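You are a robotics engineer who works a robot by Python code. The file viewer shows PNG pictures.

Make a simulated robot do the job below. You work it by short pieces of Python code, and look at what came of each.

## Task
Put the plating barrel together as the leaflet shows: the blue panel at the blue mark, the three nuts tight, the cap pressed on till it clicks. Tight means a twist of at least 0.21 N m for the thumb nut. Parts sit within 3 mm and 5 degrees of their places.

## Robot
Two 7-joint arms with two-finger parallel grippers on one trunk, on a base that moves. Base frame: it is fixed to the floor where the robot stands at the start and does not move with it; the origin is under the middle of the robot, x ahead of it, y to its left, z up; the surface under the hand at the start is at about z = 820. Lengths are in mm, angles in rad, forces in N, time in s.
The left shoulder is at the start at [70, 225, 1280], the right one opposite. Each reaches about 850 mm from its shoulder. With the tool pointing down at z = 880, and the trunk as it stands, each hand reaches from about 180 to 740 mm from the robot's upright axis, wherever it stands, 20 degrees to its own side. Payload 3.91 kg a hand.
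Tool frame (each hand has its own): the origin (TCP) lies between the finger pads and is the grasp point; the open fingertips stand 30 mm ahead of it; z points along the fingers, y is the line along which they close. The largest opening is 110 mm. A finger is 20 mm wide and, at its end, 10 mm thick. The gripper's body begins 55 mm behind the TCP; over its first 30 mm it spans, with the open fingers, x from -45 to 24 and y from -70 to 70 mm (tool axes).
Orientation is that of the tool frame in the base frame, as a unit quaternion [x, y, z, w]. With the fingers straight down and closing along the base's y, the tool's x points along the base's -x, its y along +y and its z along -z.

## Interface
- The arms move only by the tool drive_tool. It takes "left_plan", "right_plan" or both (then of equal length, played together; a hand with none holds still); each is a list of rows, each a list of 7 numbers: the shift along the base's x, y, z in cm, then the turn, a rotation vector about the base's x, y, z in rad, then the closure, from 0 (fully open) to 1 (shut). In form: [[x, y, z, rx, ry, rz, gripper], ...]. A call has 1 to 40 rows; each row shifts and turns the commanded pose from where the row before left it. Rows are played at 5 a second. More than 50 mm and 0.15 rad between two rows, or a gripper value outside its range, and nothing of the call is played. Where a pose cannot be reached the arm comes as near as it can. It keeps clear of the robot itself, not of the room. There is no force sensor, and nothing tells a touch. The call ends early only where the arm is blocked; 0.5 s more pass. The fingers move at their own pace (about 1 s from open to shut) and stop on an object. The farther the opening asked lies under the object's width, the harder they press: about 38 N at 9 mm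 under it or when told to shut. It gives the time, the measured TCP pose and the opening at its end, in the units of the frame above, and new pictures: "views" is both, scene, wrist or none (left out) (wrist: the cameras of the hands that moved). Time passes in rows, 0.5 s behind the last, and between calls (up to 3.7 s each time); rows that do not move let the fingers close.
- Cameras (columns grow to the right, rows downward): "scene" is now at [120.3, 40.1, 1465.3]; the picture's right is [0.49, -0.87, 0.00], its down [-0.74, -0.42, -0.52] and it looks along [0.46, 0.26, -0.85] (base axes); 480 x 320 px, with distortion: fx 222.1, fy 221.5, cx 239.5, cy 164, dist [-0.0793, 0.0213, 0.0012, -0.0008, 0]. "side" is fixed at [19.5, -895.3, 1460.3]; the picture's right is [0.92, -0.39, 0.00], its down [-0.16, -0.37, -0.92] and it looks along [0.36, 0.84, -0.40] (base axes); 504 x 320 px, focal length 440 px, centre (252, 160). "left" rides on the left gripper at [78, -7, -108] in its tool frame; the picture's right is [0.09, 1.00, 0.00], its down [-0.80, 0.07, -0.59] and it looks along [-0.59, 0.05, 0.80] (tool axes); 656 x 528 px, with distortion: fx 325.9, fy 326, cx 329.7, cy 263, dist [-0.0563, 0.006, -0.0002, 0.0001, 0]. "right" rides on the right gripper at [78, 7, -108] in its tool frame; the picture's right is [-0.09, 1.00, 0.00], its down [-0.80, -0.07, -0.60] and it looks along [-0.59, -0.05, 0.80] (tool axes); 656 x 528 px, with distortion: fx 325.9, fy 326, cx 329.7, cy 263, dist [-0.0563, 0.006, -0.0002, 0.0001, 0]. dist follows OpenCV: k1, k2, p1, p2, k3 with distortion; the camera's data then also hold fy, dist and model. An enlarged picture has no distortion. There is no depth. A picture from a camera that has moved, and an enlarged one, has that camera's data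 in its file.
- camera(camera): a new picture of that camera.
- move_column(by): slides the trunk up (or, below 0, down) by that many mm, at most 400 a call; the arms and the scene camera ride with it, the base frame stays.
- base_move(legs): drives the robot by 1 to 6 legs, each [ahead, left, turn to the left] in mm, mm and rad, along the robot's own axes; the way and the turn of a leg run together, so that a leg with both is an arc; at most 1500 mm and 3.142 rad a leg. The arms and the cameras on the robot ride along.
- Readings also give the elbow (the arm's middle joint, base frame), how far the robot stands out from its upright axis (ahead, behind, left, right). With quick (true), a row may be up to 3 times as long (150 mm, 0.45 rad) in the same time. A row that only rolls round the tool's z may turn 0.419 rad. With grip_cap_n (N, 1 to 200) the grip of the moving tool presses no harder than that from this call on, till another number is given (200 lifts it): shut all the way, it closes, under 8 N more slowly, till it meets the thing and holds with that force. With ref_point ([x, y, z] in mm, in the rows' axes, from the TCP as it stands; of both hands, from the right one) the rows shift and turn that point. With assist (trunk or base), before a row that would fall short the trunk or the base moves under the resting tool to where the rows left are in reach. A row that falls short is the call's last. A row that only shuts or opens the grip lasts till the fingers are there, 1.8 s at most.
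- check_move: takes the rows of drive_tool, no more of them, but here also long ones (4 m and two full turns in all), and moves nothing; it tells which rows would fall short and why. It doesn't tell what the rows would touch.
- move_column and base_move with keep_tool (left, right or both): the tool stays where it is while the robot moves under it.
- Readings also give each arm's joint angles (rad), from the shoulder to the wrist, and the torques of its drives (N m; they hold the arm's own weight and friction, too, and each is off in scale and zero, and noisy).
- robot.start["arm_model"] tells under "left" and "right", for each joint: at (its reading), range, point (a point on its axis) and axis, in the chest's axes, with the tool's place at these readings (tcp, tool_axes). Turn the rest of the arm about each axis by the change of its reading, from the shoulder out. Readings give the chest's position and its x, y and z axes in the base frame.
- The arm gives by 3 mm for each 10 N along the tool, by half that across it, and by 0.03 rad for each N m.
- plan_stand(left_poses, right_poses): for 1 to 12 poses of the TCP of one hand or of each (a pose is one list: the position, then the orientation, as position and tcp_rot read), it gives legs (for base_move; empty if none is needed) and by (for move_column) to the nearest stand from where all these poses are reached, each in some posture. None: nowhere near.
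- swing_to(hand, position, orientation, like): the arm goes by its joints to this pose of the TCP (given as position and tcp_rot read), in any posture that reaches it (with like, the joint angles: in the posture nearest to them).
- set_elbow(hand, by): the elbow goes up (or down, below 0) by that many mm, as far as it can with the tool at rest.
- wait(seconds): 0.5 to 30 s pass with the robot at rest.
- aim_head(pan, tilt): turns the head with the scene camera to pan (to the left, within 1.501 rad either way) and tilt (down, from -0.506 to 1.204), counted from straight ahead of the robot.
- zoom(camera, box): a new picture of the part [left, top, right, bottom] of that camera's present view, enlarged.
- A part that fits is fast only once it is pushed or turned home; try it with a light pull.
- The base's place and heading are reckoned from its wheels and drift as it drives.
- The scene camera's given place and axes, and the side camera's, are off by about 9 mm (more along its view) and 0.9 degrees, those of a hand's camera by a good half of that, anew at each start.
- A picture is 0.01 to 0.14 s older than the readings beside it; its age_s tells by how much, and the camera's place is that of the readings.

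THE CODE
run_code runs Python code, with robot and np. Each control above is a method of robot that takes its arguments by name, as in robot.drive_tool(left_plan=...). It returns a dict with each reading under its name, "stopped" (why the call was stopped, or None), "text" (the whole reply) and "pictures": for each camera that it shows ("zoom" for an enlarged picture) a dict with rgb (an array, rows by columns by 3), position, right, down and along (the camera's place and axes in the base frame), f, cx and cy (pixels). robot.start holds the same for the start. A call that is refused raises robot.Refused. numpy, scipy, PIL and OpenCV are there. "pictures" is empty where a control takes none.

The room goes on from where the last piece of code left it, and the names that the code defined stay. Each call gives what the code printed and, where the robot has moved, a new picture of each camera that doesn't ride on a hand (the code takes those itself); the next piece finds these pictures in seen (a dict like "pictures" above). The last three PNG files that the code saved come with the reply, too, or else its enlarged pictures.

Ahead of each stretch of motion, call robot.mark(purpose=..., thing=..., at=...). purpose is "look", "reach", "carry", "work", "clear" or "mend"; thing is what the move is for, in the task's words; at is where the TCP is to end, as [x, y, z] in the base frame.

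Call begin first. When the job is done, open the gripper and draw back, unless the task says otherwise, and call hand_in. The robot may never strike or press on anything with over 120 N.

Request:
begin()

```text
The code runs in /workdir/runs/start0.
clock: 0.0
left_position: [332.5, 454.2, 1185.4]
left_tcp_rot: [0.0, 1.0, -0.001, 0.0]
left_grip_width: 109.8
left_joint angles: [0.309, 2.201, -0.164, 2.018, -1.464, 0.62, 1.901]
left_joint torques: [6.37, 11.16, 5.99, -3.03, 0.03, 0.03, -0.05]
left_elbow: [34.3, 470.1, 1451.7]
right_position: [440.6, 50.9, 1145.8]
right_tcp_rot: [0.0, 1.0, -0.001, -0.002]
right_grip_width: 109.9
right_joint angles: [2.419, -0.026, -2.129, 1.651, -0.911, 0.799, -3.005]
right_joint torques: [12.79, 5.41, 3.87, -3.28, -0.06, 0.14, 0.0]
right_elbow: [277.1, -199.8, 1498.4]
trunk travel left (down, up): [-775.0, 165.0]
robot x, y, heading: [4.0, 0.5, -0.002]
stands out: [487.0, 265.0, 548.0, 286.0]
chest position: [3.5, 2.8, 1279.2]
chest axes: [[1.0, 0.0, -0.0031], [0.0, 1.0, -0.0022], [0.0031, 0.0022, 1.0]]
head pan, tilt: [0.51, 1.014]
at 0 s; pictures: scene, side
```

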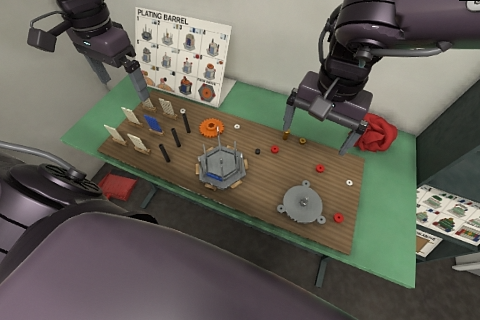

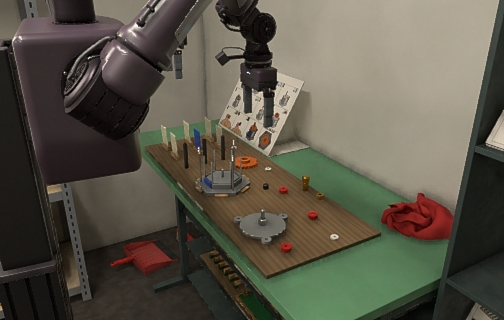

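```python
from PIL import Image
import numpy as np, json
print(robot.start.keys())
r=robot.zoom(camera="scene", box=[125,0,235,110])
print(r['text'])
Image.fromarray(r['pictures']['zoom']['rgb']).save('leaf.png')
print(r['pictures']['zoom']['rgb'].shape)
for c in ['left','right']:
    r=robot.camera(camera=c)
    Image.fromarray(r['pictures'][c]['rgb']).save(c+'.png')
```

```text
dict_keys(['stopped', 'text', 'clock', 'left_position', 'left_tcp_rot', 'left_grip_width', 'left_joint angles', 'left_joint torques', 'left_elbow', 'right_position', 'right_tcp_rot', 'right_grip_width', 'right_joint angles', 'right_joint torques', 'right_elbow', 'trunk travel left (down, up)', 'robot x, y, heading', 'stands out', 'chest position', 'chest axes', 'head pan, tilt', 'pictures', 'arm_model'])
2.67 times; it has an f, cx and cy of its own
(320, 480, 3)
at 0 s; pictures: leaf.png, left.png, right.png
```

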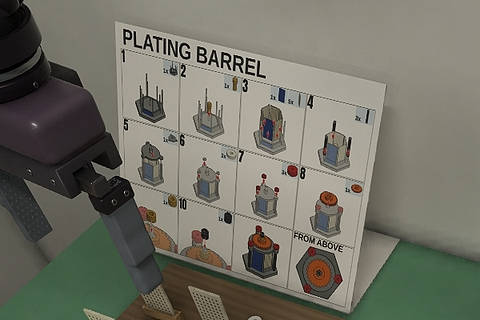

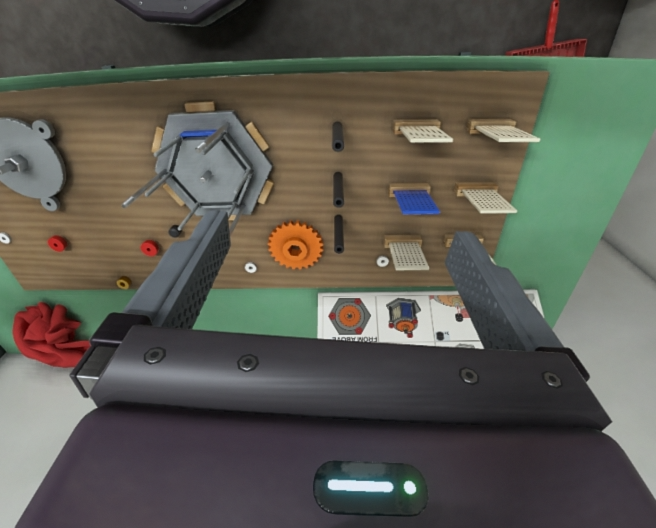

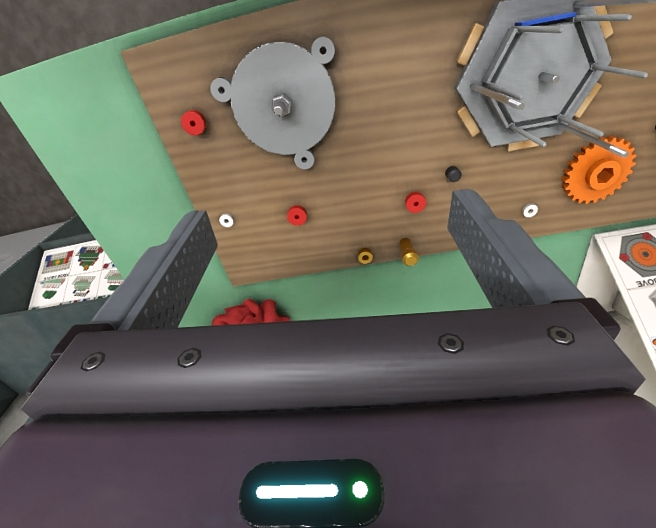

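```python
def Z(cam, box, name, up=2):
    r=robot.zoom(camera=cam, box=box)
    p=r['pictures']['zoom']
    im=Image.fromarray(p['rgb'])
    if up!=1: im=im.resize((im.width*up, im.height*up), Image.LANCZOS)
    im.save(name)
    return p
p=Z('scene',[135,15,185,60],'a.png');print({k:v for k,v in p.items() if k!='rgb'})
Z('scene',[175,20,230,65],'b.png');
Z('scene',[135,55,225,110],'c.png');
```

```text
{'position': array([ 120.3,   40.1, 1465.3]), 'right': array([ 4.883e-01, -8.727e-01,  4.000e-04]), 'down': array([-0.7428, -0.4159, -0.5246]), 'along': array([ 0.458 ,  0.2558, -0.8513]), 'f': 1409.7, 'cx': 764.7, 'cy': 997.3, 'age_s': 0.112}
at 0 s; pictures: a.png, b.png, c.png
```

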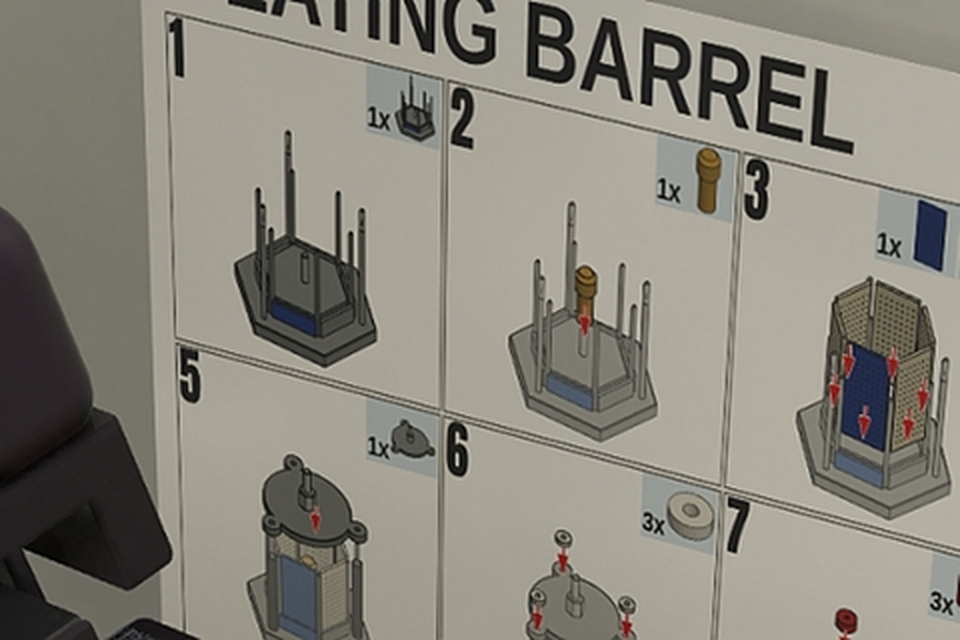

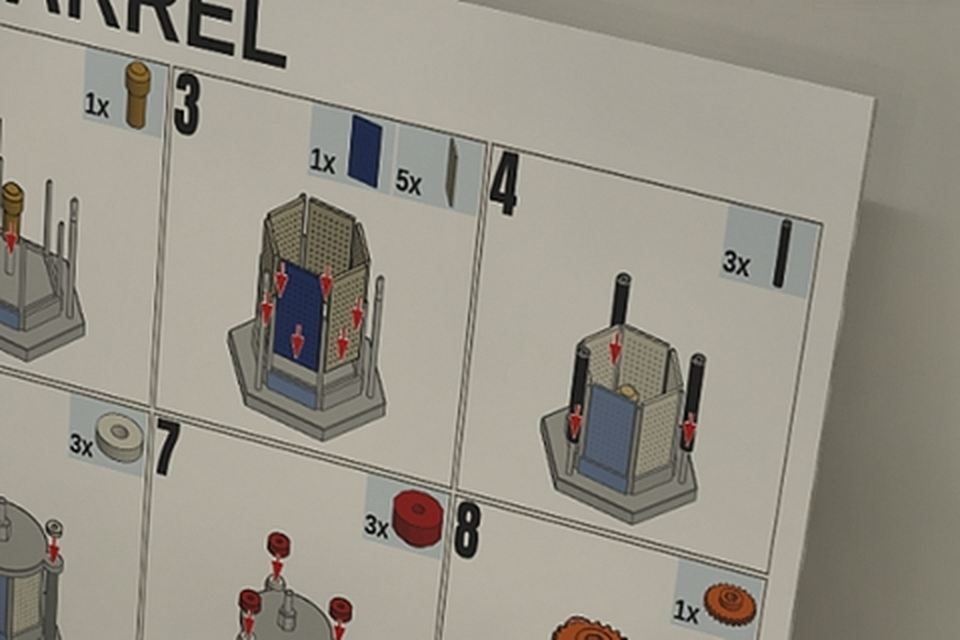

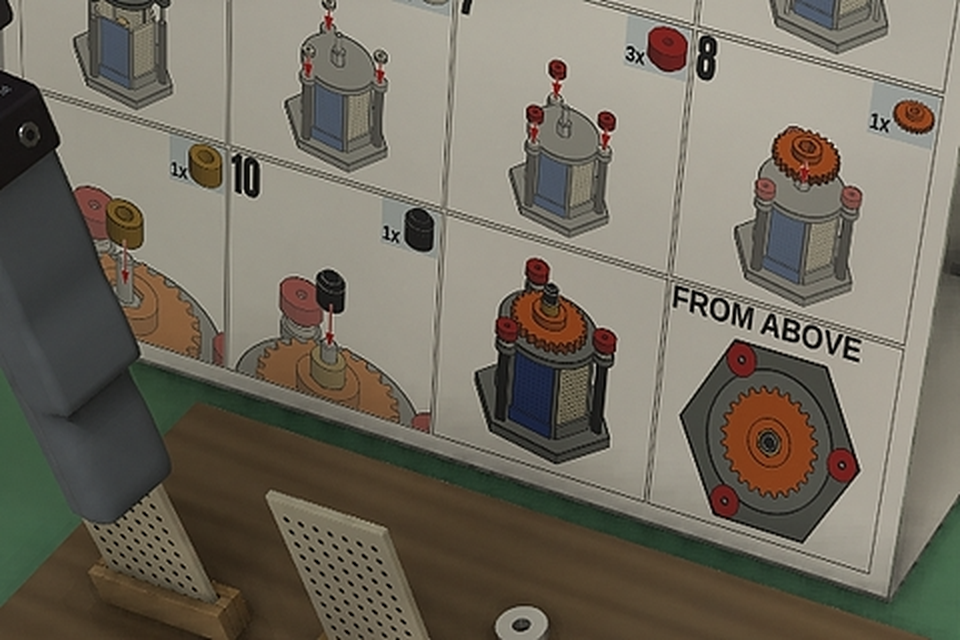

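```python
Z('scene',[190,75,225,108],'a.png');
Z('scene',[135,55,185,100],'b.png');
Z('scene',[190,130,260,195],'c.png');
```

```text
at 0 s; pictures: a.png, b.png, c.png
```

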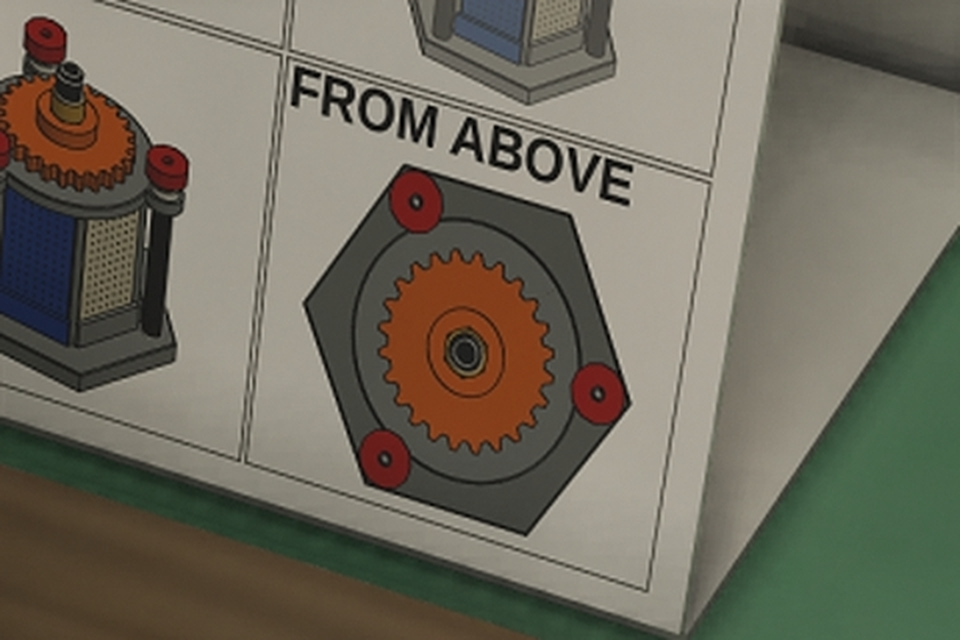

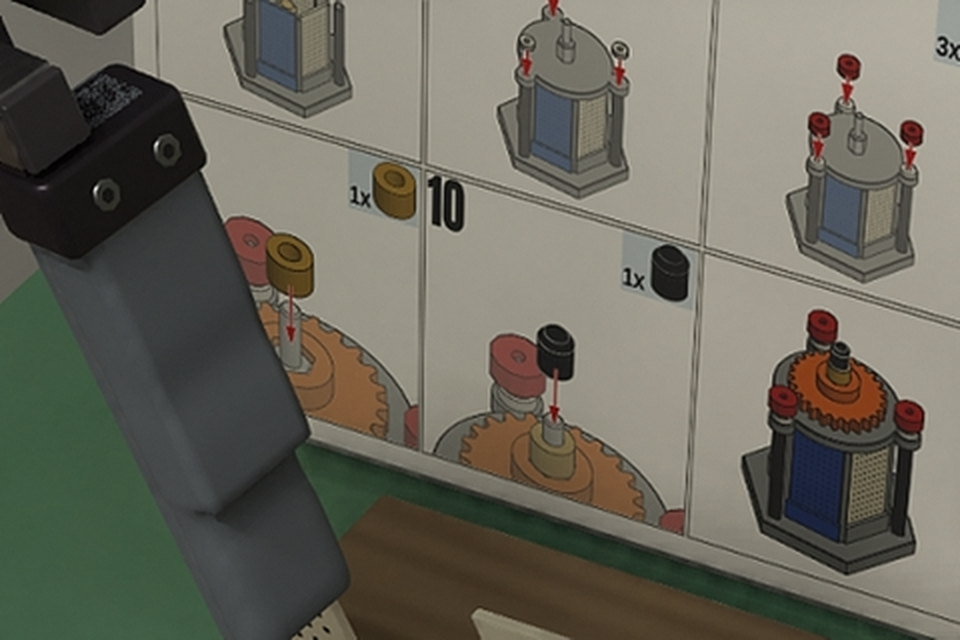

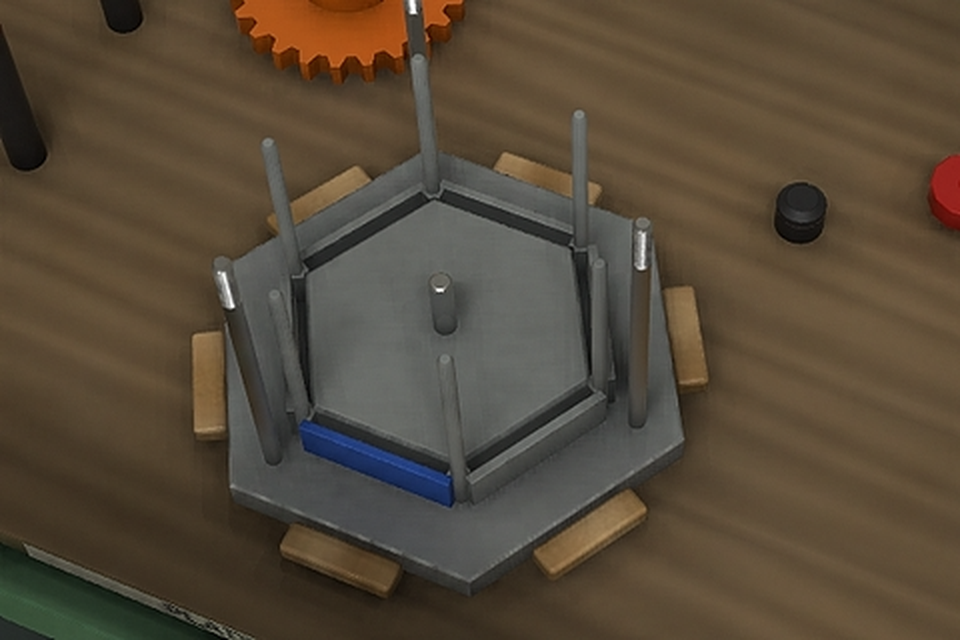

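```python
Z('left',[110,90,290,250],'a.png',1);
Z('right',[450,0,656,170],'b.png',1);
Z('side',[185,130,275,205],'c.png',2);
```

```text
at 0 s; pictures: a.png, b.png, c.png
```

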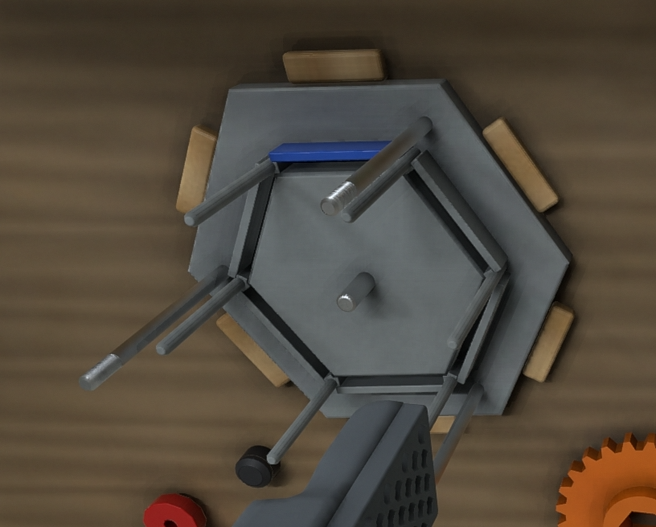

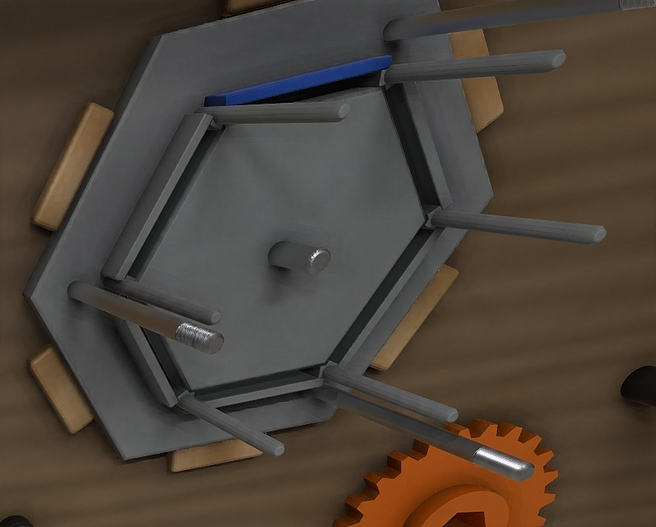

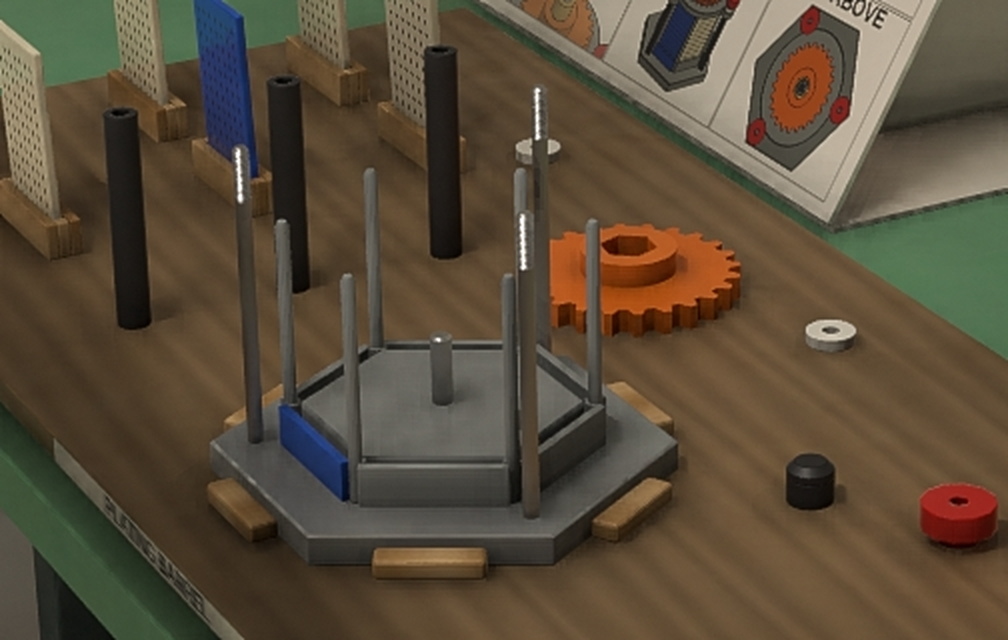

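```python
Z('side',[225,195,305,262],'a.png',2);
Z('side',[255,160,345,225],'b.png',2);
Z('side',[150,110,230,175],'c.png',2);
```

```text
at 0 s; pictures: a.png, b.png, c.png
```

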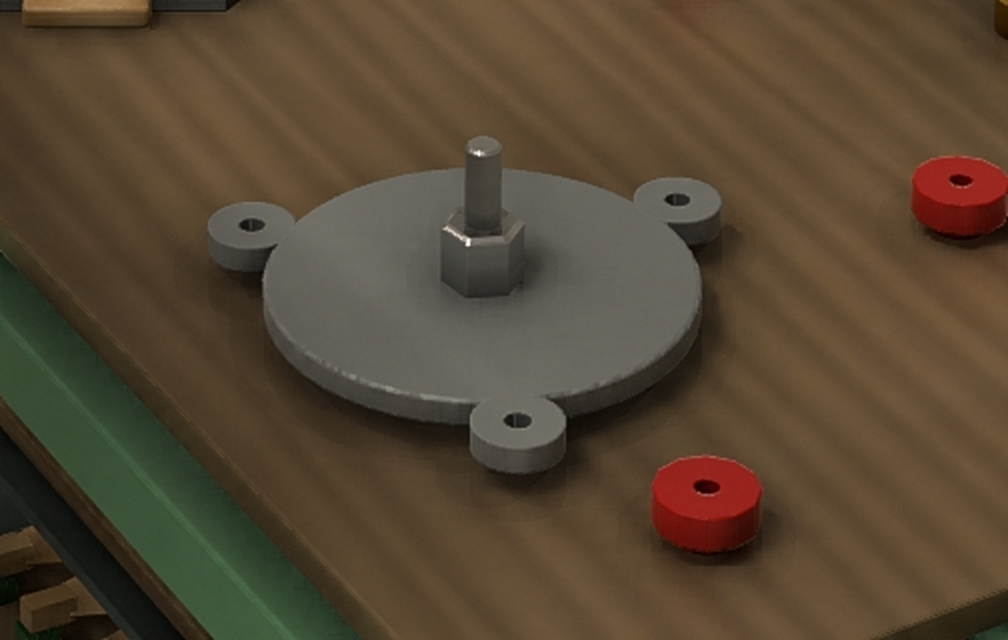

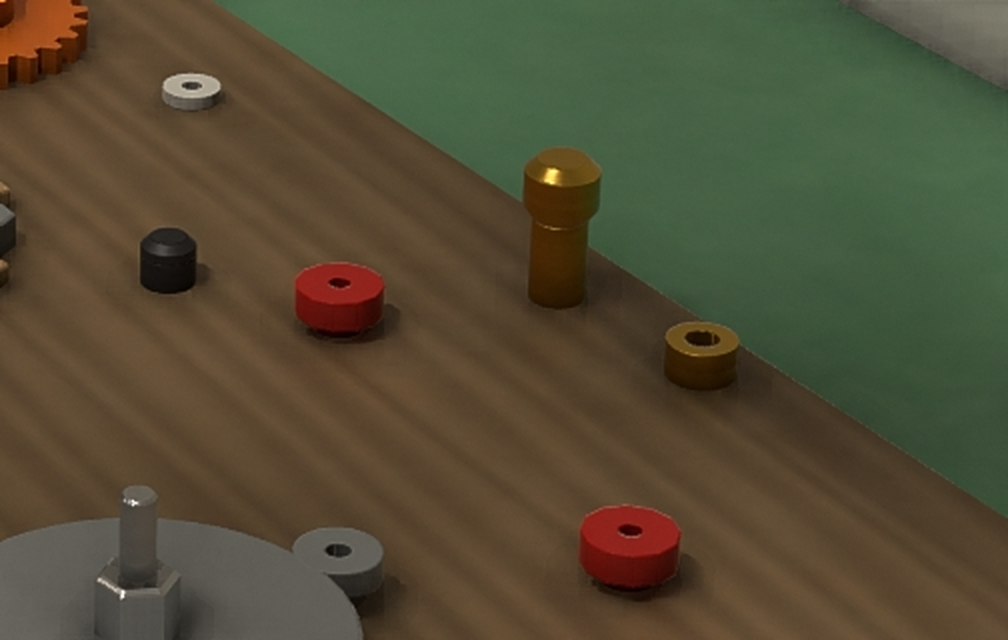

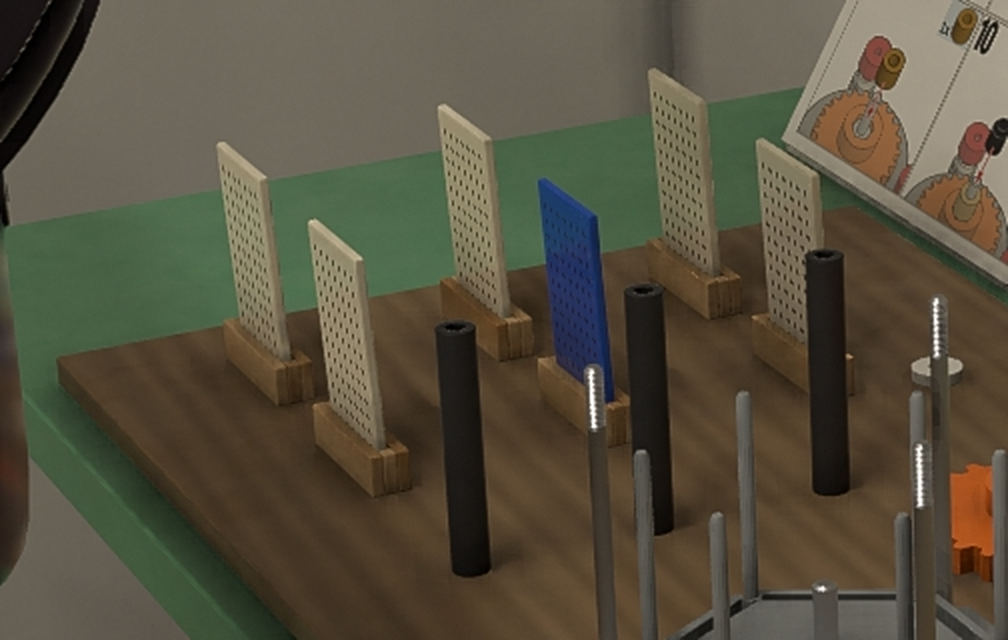

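```python
Z('right',[170,25,350,185],'a.png',1);
Z('right',[335,155,485,275],'b.png',1);
Z('left',[370,110,560,280],'c.png',1);
```

```text
at 0 s; pictures: a.png, b.png, c.png
```

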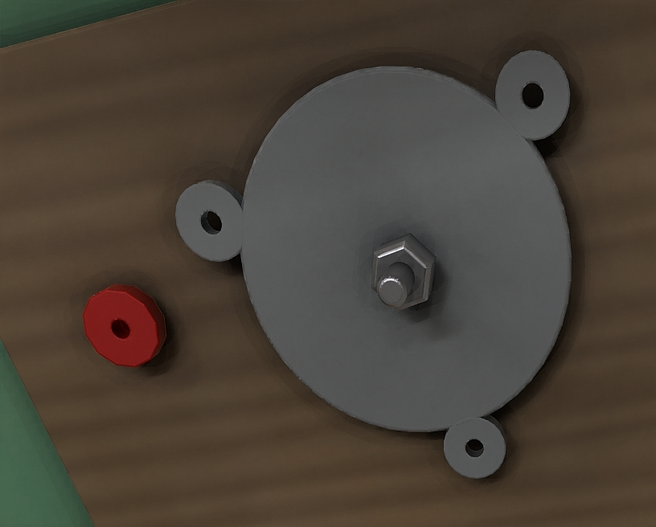

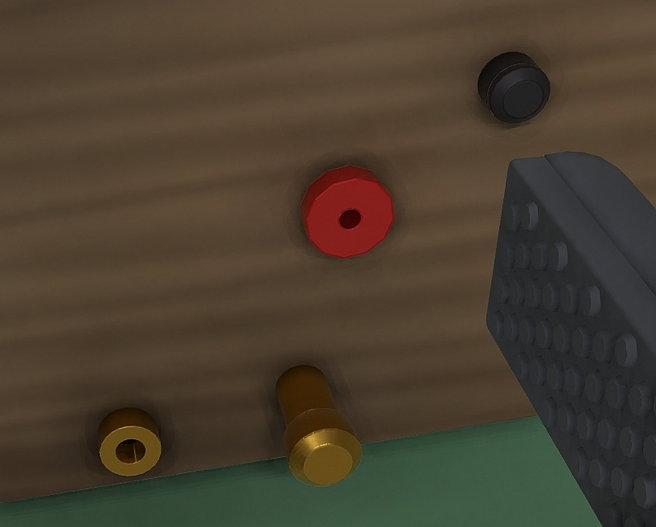

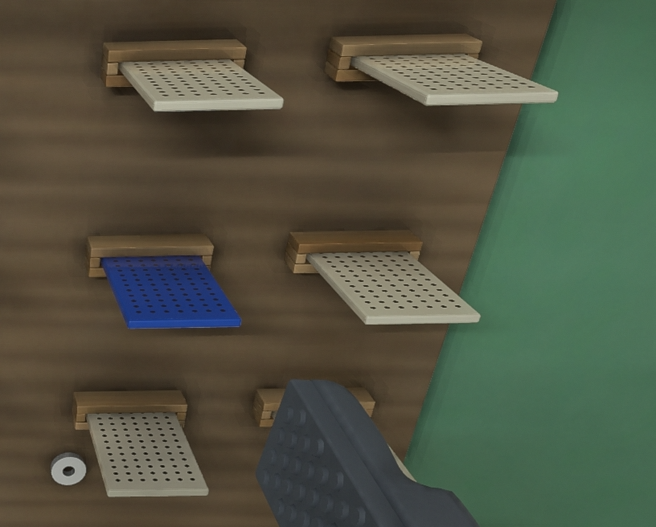

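```python
import time, cv2, pickle, os
from scipy.spatial.transform import Rotation as Rot
from scipy.optimize import least_squares
print(os.cpu_count())
np.set_printoptions(precision=2, suppress=True, linewidth=160)
SZ={'scene':(480,320),'side':(504,320),'left':(656,528),'right':(656,528)}
F0={'scene':222.1,'side':440,'left':325.9,'right':325.9}
VIEWS={}
def mosaic(cam, box, s=5, name=None):
    W,H=SZ[cam]; tw,th=W/s,H/s
    l,t,r_,b=box
    nx=max(1,int(np.ceil((r_-l-tw*0.12)/(tw*0.88)))); ny=max(1,int(np.ceil((b-t-th*0.12)/(th*0.88))))
    xs=np.linspace(l,r_-tw,nx) if nx>1 else [min(max(0,(l+r_-tw)/2),W-tw)]
    ys=np.linspace(t,b-th,ny) if ny>1 else [min(max(0,(t+b-th)/2),H-th)]
    tiles=[]
    for y in ys:
        for x in xs:
            rr=robot.zoom(camera=cam, box=[float(x),float(y),float(x+tw),float(y+th)])
            tiles.append(rr['pictures']['zoom'])
    f=F0[cam]*s
    x0=min(-p['cx']/p['f'] for p in tiles); x1=max((W-1-p['cx'])/p['f'] for p in tiles)
    y0=min(-p['cy']/p['f'] for p in tiles); y1=max((H-1-p['cy'])/p['f'] for p in tiles)
    cx=-x0*f; cy=-y0*f; w=int((x1-x0)*f)+1; h=int((y1-y0)*f)+1
    acc=np.zeros((h,w,3),np.float32); wt=np.zeros((h,w),np.float32)
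    yy,xx=np.mgrid[0:H,0:W]; w0=(np.minimum(np.minimum(xx,W-1-xx),np.minimum(yy,H-1-yy))+0.01).astype(np.float32)
    for p in tiles:
        k=f/p['f']; M=np.array([[k,0,cx-k*p['cx']],[0,k,cy-k*p['cy']]])
        a=cv2.warpAffine(p['rgb'].astype(np.float32),M,(w,h),flags=cv2.INTER_CUBIC,borderMode=cv2.BORDER_REPLICATE); ww=cv2.warpAffine(w0,M,(w,h))
        acc+=a*ww[...,None]; wt+=ww
    img=np.clip(acc/np.maximum(wt,1e-6)[...,None],0,255).astype(np.uint8)
    p=tiles[0]
    v=dict(cam=cam,rgb=img,f=f,cx=cx,cy=cy,pos=np.array(p['position']),R=np.array([p['right'],p['down'],p['along']]).T,n=len(tiles))
    if name: VIEWS[name]=v
    return v
t0=time.time()
v=mosaic('left',[0,60,580,320],5,'L0'); print(v['n'],v['rgb'].shape,time.time()-t0)
v=mosaic('right',[110,0,656,300],5,'R0'); print(v['n'],v['rgb'].shape,time.time()-t0)
v=mosaic('scene',[90,85,375,265],6,'S0'); print(v['n'],v['rgb'].shape,time.time()-t0)
v=mosaic('side',[140,110,390,285],6,'D0'); print(v['n'],v['rgb'].shape,time.time()-t0)
for k in ['L0','R0','S0']: Image.fromarray(VIEWS[k]['rgb']).save(k+'.png')
print(robot.start['arm_model'])
```

```text
2
15 (1427, 3108, 3) 30.05396866798401
20 (1652, 2969, 3) 68.32353949546814
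16 (1132, 1788, 3) 84.38002896308899
16 (1051, 1501, 3) 95.49488091468811
{'left': {'at': [0.30927, 2.20016, -0.16371, 2.01812, -1.46363, 0.61889, 1.90154], 'range': [[-1.15192, 2.96706], [-0.40143, 2.56563], [-2.56563, 2.56563], [0.03491, 2.51327], [-1.46608, 1.46608], [-2.00713, 2.00713], [-3.00197, 3.00197]], 'point': [[66.1, 152.2, 0.7], [66.1, 222.2, 0.9], [49.8, 294.8, 51.5], [31.4, 466.3, 173.0], [310.6, 406.7, 161.1], [325.0, 448.0, 100.2], [325.3, 448.2, 45.2]], 'axis': [[0.0, -1.0, -0.0022], [0.9516, -0.0007, 0.3073], [0.1809, -0.8072, -0.5619], [0.0899, 0.5825, -0.8078], [-0.2606, -0.7691, -0.5836], [-0.9461, 0.3238, -0.0042], [-0.0054, -0.0027, 1.0]], 'slides': [False, False, False, False, False, False, False], 'tcp': [326.0, 448.5, -89.8], 'tool_axes': [[-1.0, -0.0009, -0.0054], [-0.001, 1.0, 0.0027], [0.0054, 0.0027, -1.0]]}, 'right': {'at': [2.41885, -0.02653, -2.12878, 1.65108, -0.91089, 0.79849, -3.00458], 'range': [[-1.15192, 2.96706], [-0.40143, 2.56563], [-2.56563, 2.56563], [0.03491, 2.51327], [-1.46608, 1.46608], [-2.00713, 2.00713], [-3.00197, 3.00197]], 'point': [[66.1, -157.8, 0.1], [66.1, -227.8, -0.1], [125.4, -225.6, 67.6], [271.4, -203.3, 218.2], [379.0, 39.1, 111.9], [432.5, 46.6, 59.9], [432.8, 46.8, 4.9]], 'axis': [[0.0, -1.0, -0.0022], [0.752, 0.0015, -0.6591], [0.6589, 0.025, 0.7518], [-0.6472, 0.5281, 0.5497], [0.6875, 0.093, 0.7202], [-0.1366, 0.9906, 0.0026], [0.0052, 0.0033, -1.0]], 'slides': [False, False, False, False, False, False, False], 'tcp': [433.5, 47.2, -130.1], 'tool_axes': [[-1.0, -0.0001, -0.0052], [-0.0001, 1.0, 0.0033], [0.0052, 0.0033, -1.0]]}}
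at 0 s; pictures: S0.png
```

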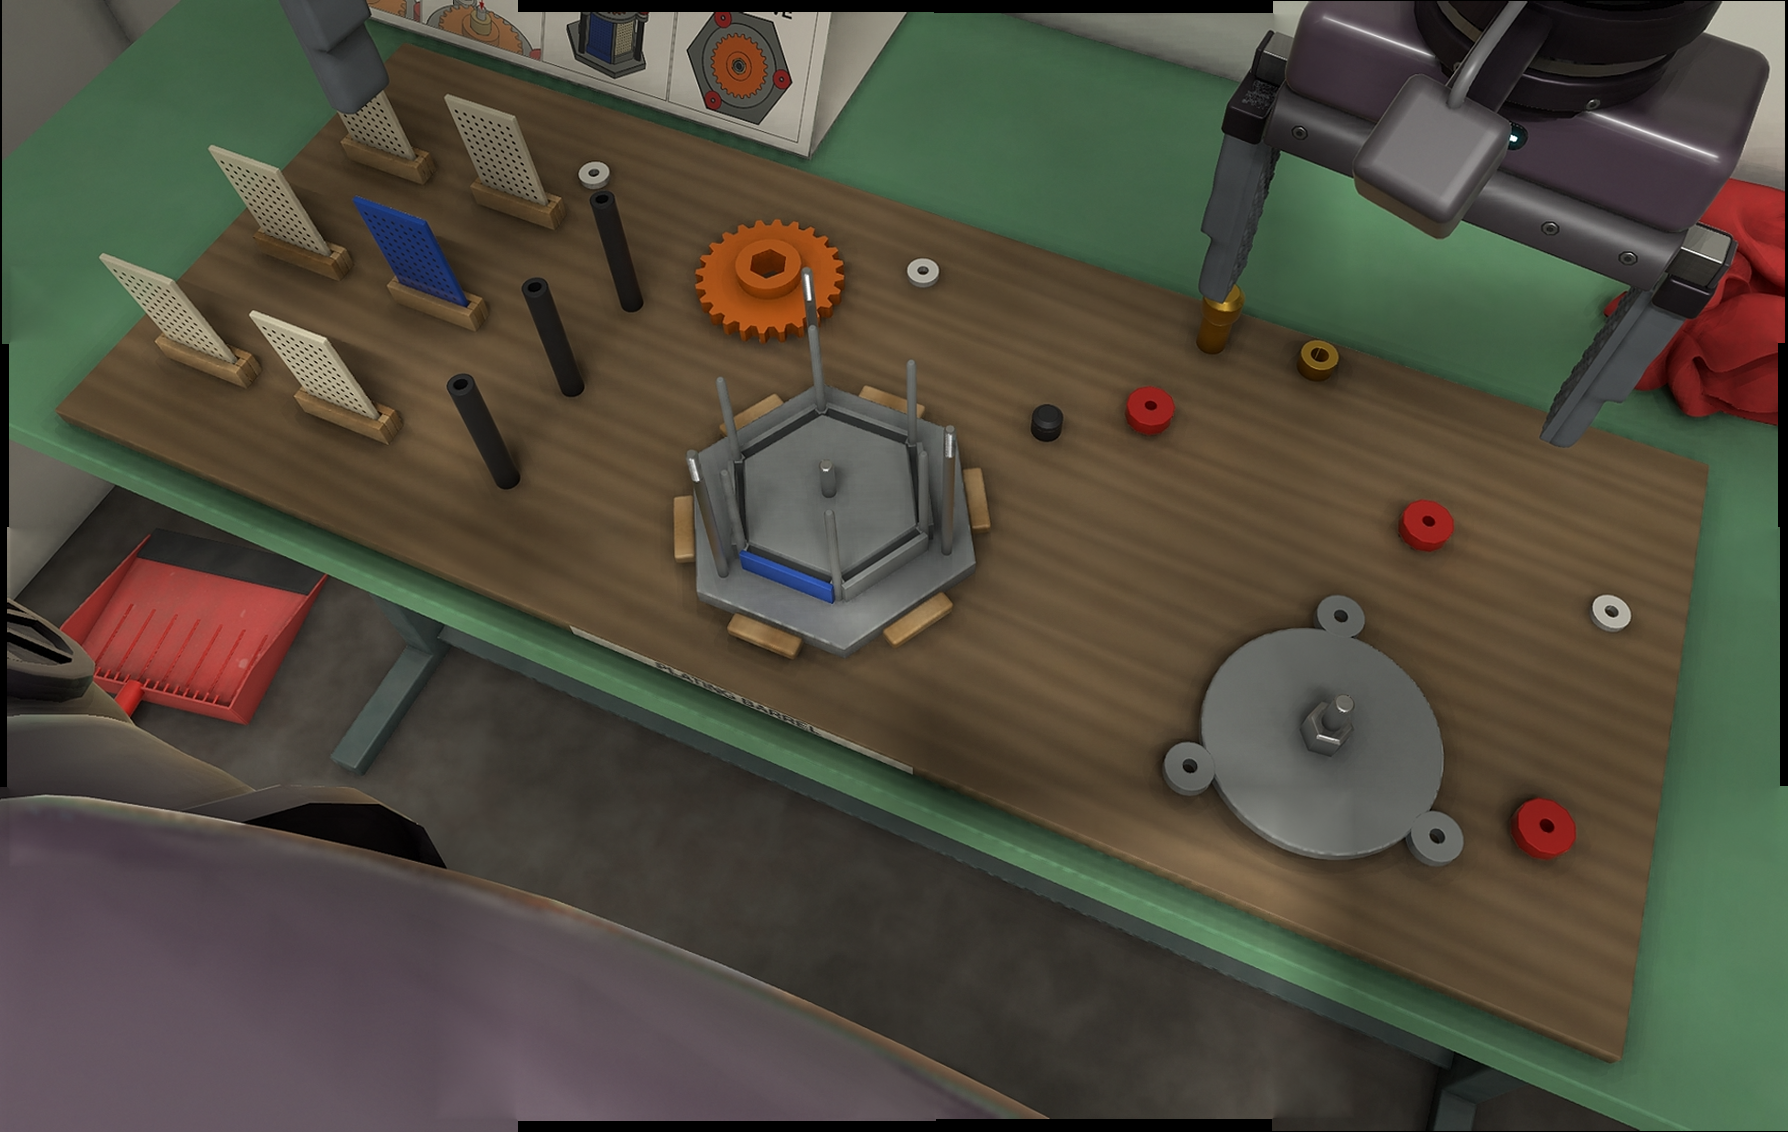

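```python
def crop(name, box, out, k=1.0):
    v=VIEWS[name] if isinstance(name,str) else name
    im=Image.fromarray(v['rgb']).crop(box)
    if k!=1: im=im.resize((int(im.width*k),int(im.height*k)),Image.LANCZOS)
    im.save(out)
Image.fromarray(VIEWS['D0']['rgb']).save('a.png')
crop('L0',(0,0,3108,1426),'b.png',0.5)
crop('R0',(0,0,2968,1652),'c.png',0.5)
for k,v in VIEWS.items(): print(k,v['f'],v['cx'],v['cy'],v['pos'],'\n',np.round(v['R'],4).tolist())
print(robot.start['left_position'],robot.start['left_tcp_rot'],robot.start['right_position'],robot.start['right_tcp_rot'])
```

```text
L0 1629.5 1785.6365559779103 1106.9801334002727 [ 254.6  446.6 1294.9] 
 [[-0.09, 0.8012, 0.5915], [0.9959, 0.0733, 0.0523], [-0.0015, 0.5938, -0.8046]]
R0 1629.5 1182.4780744562186 1439.666873223008 [ 362.4   59.1 1255.3] 
 [[0.0871, 0.8021, 0.5908], [0.9962, -0.0693, -0.0526], [-0.0013, 0.5931, -0.8051]]
S0 1332.6 937.8313950667207 497.83438782902687 [ 120.3   40.1 1465.3] 
 [[0.4883, -0.7428, 0.458], [-0.8727, -0.4159, 0.2558], [0.0004, -0.5246, -0.8513]]
D0 2640 672.6114649681529 300.37306642402183 [  19.5 -895.3 1460.3] 
 [[0.9199, -0.157, 0.3593], [-0.3921, -0.3684, 0.843], [0.0, -0.9163, -0.4004]]
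[332.5, 454.2, 1185.4] [0.0, 1.0, -0.001, 0.0] [440.6, 50.9, 1145.8] [0.0, 1.0, -0.001, -0.002]
at 0 s; pictures: a.png, b.png, c.png
```

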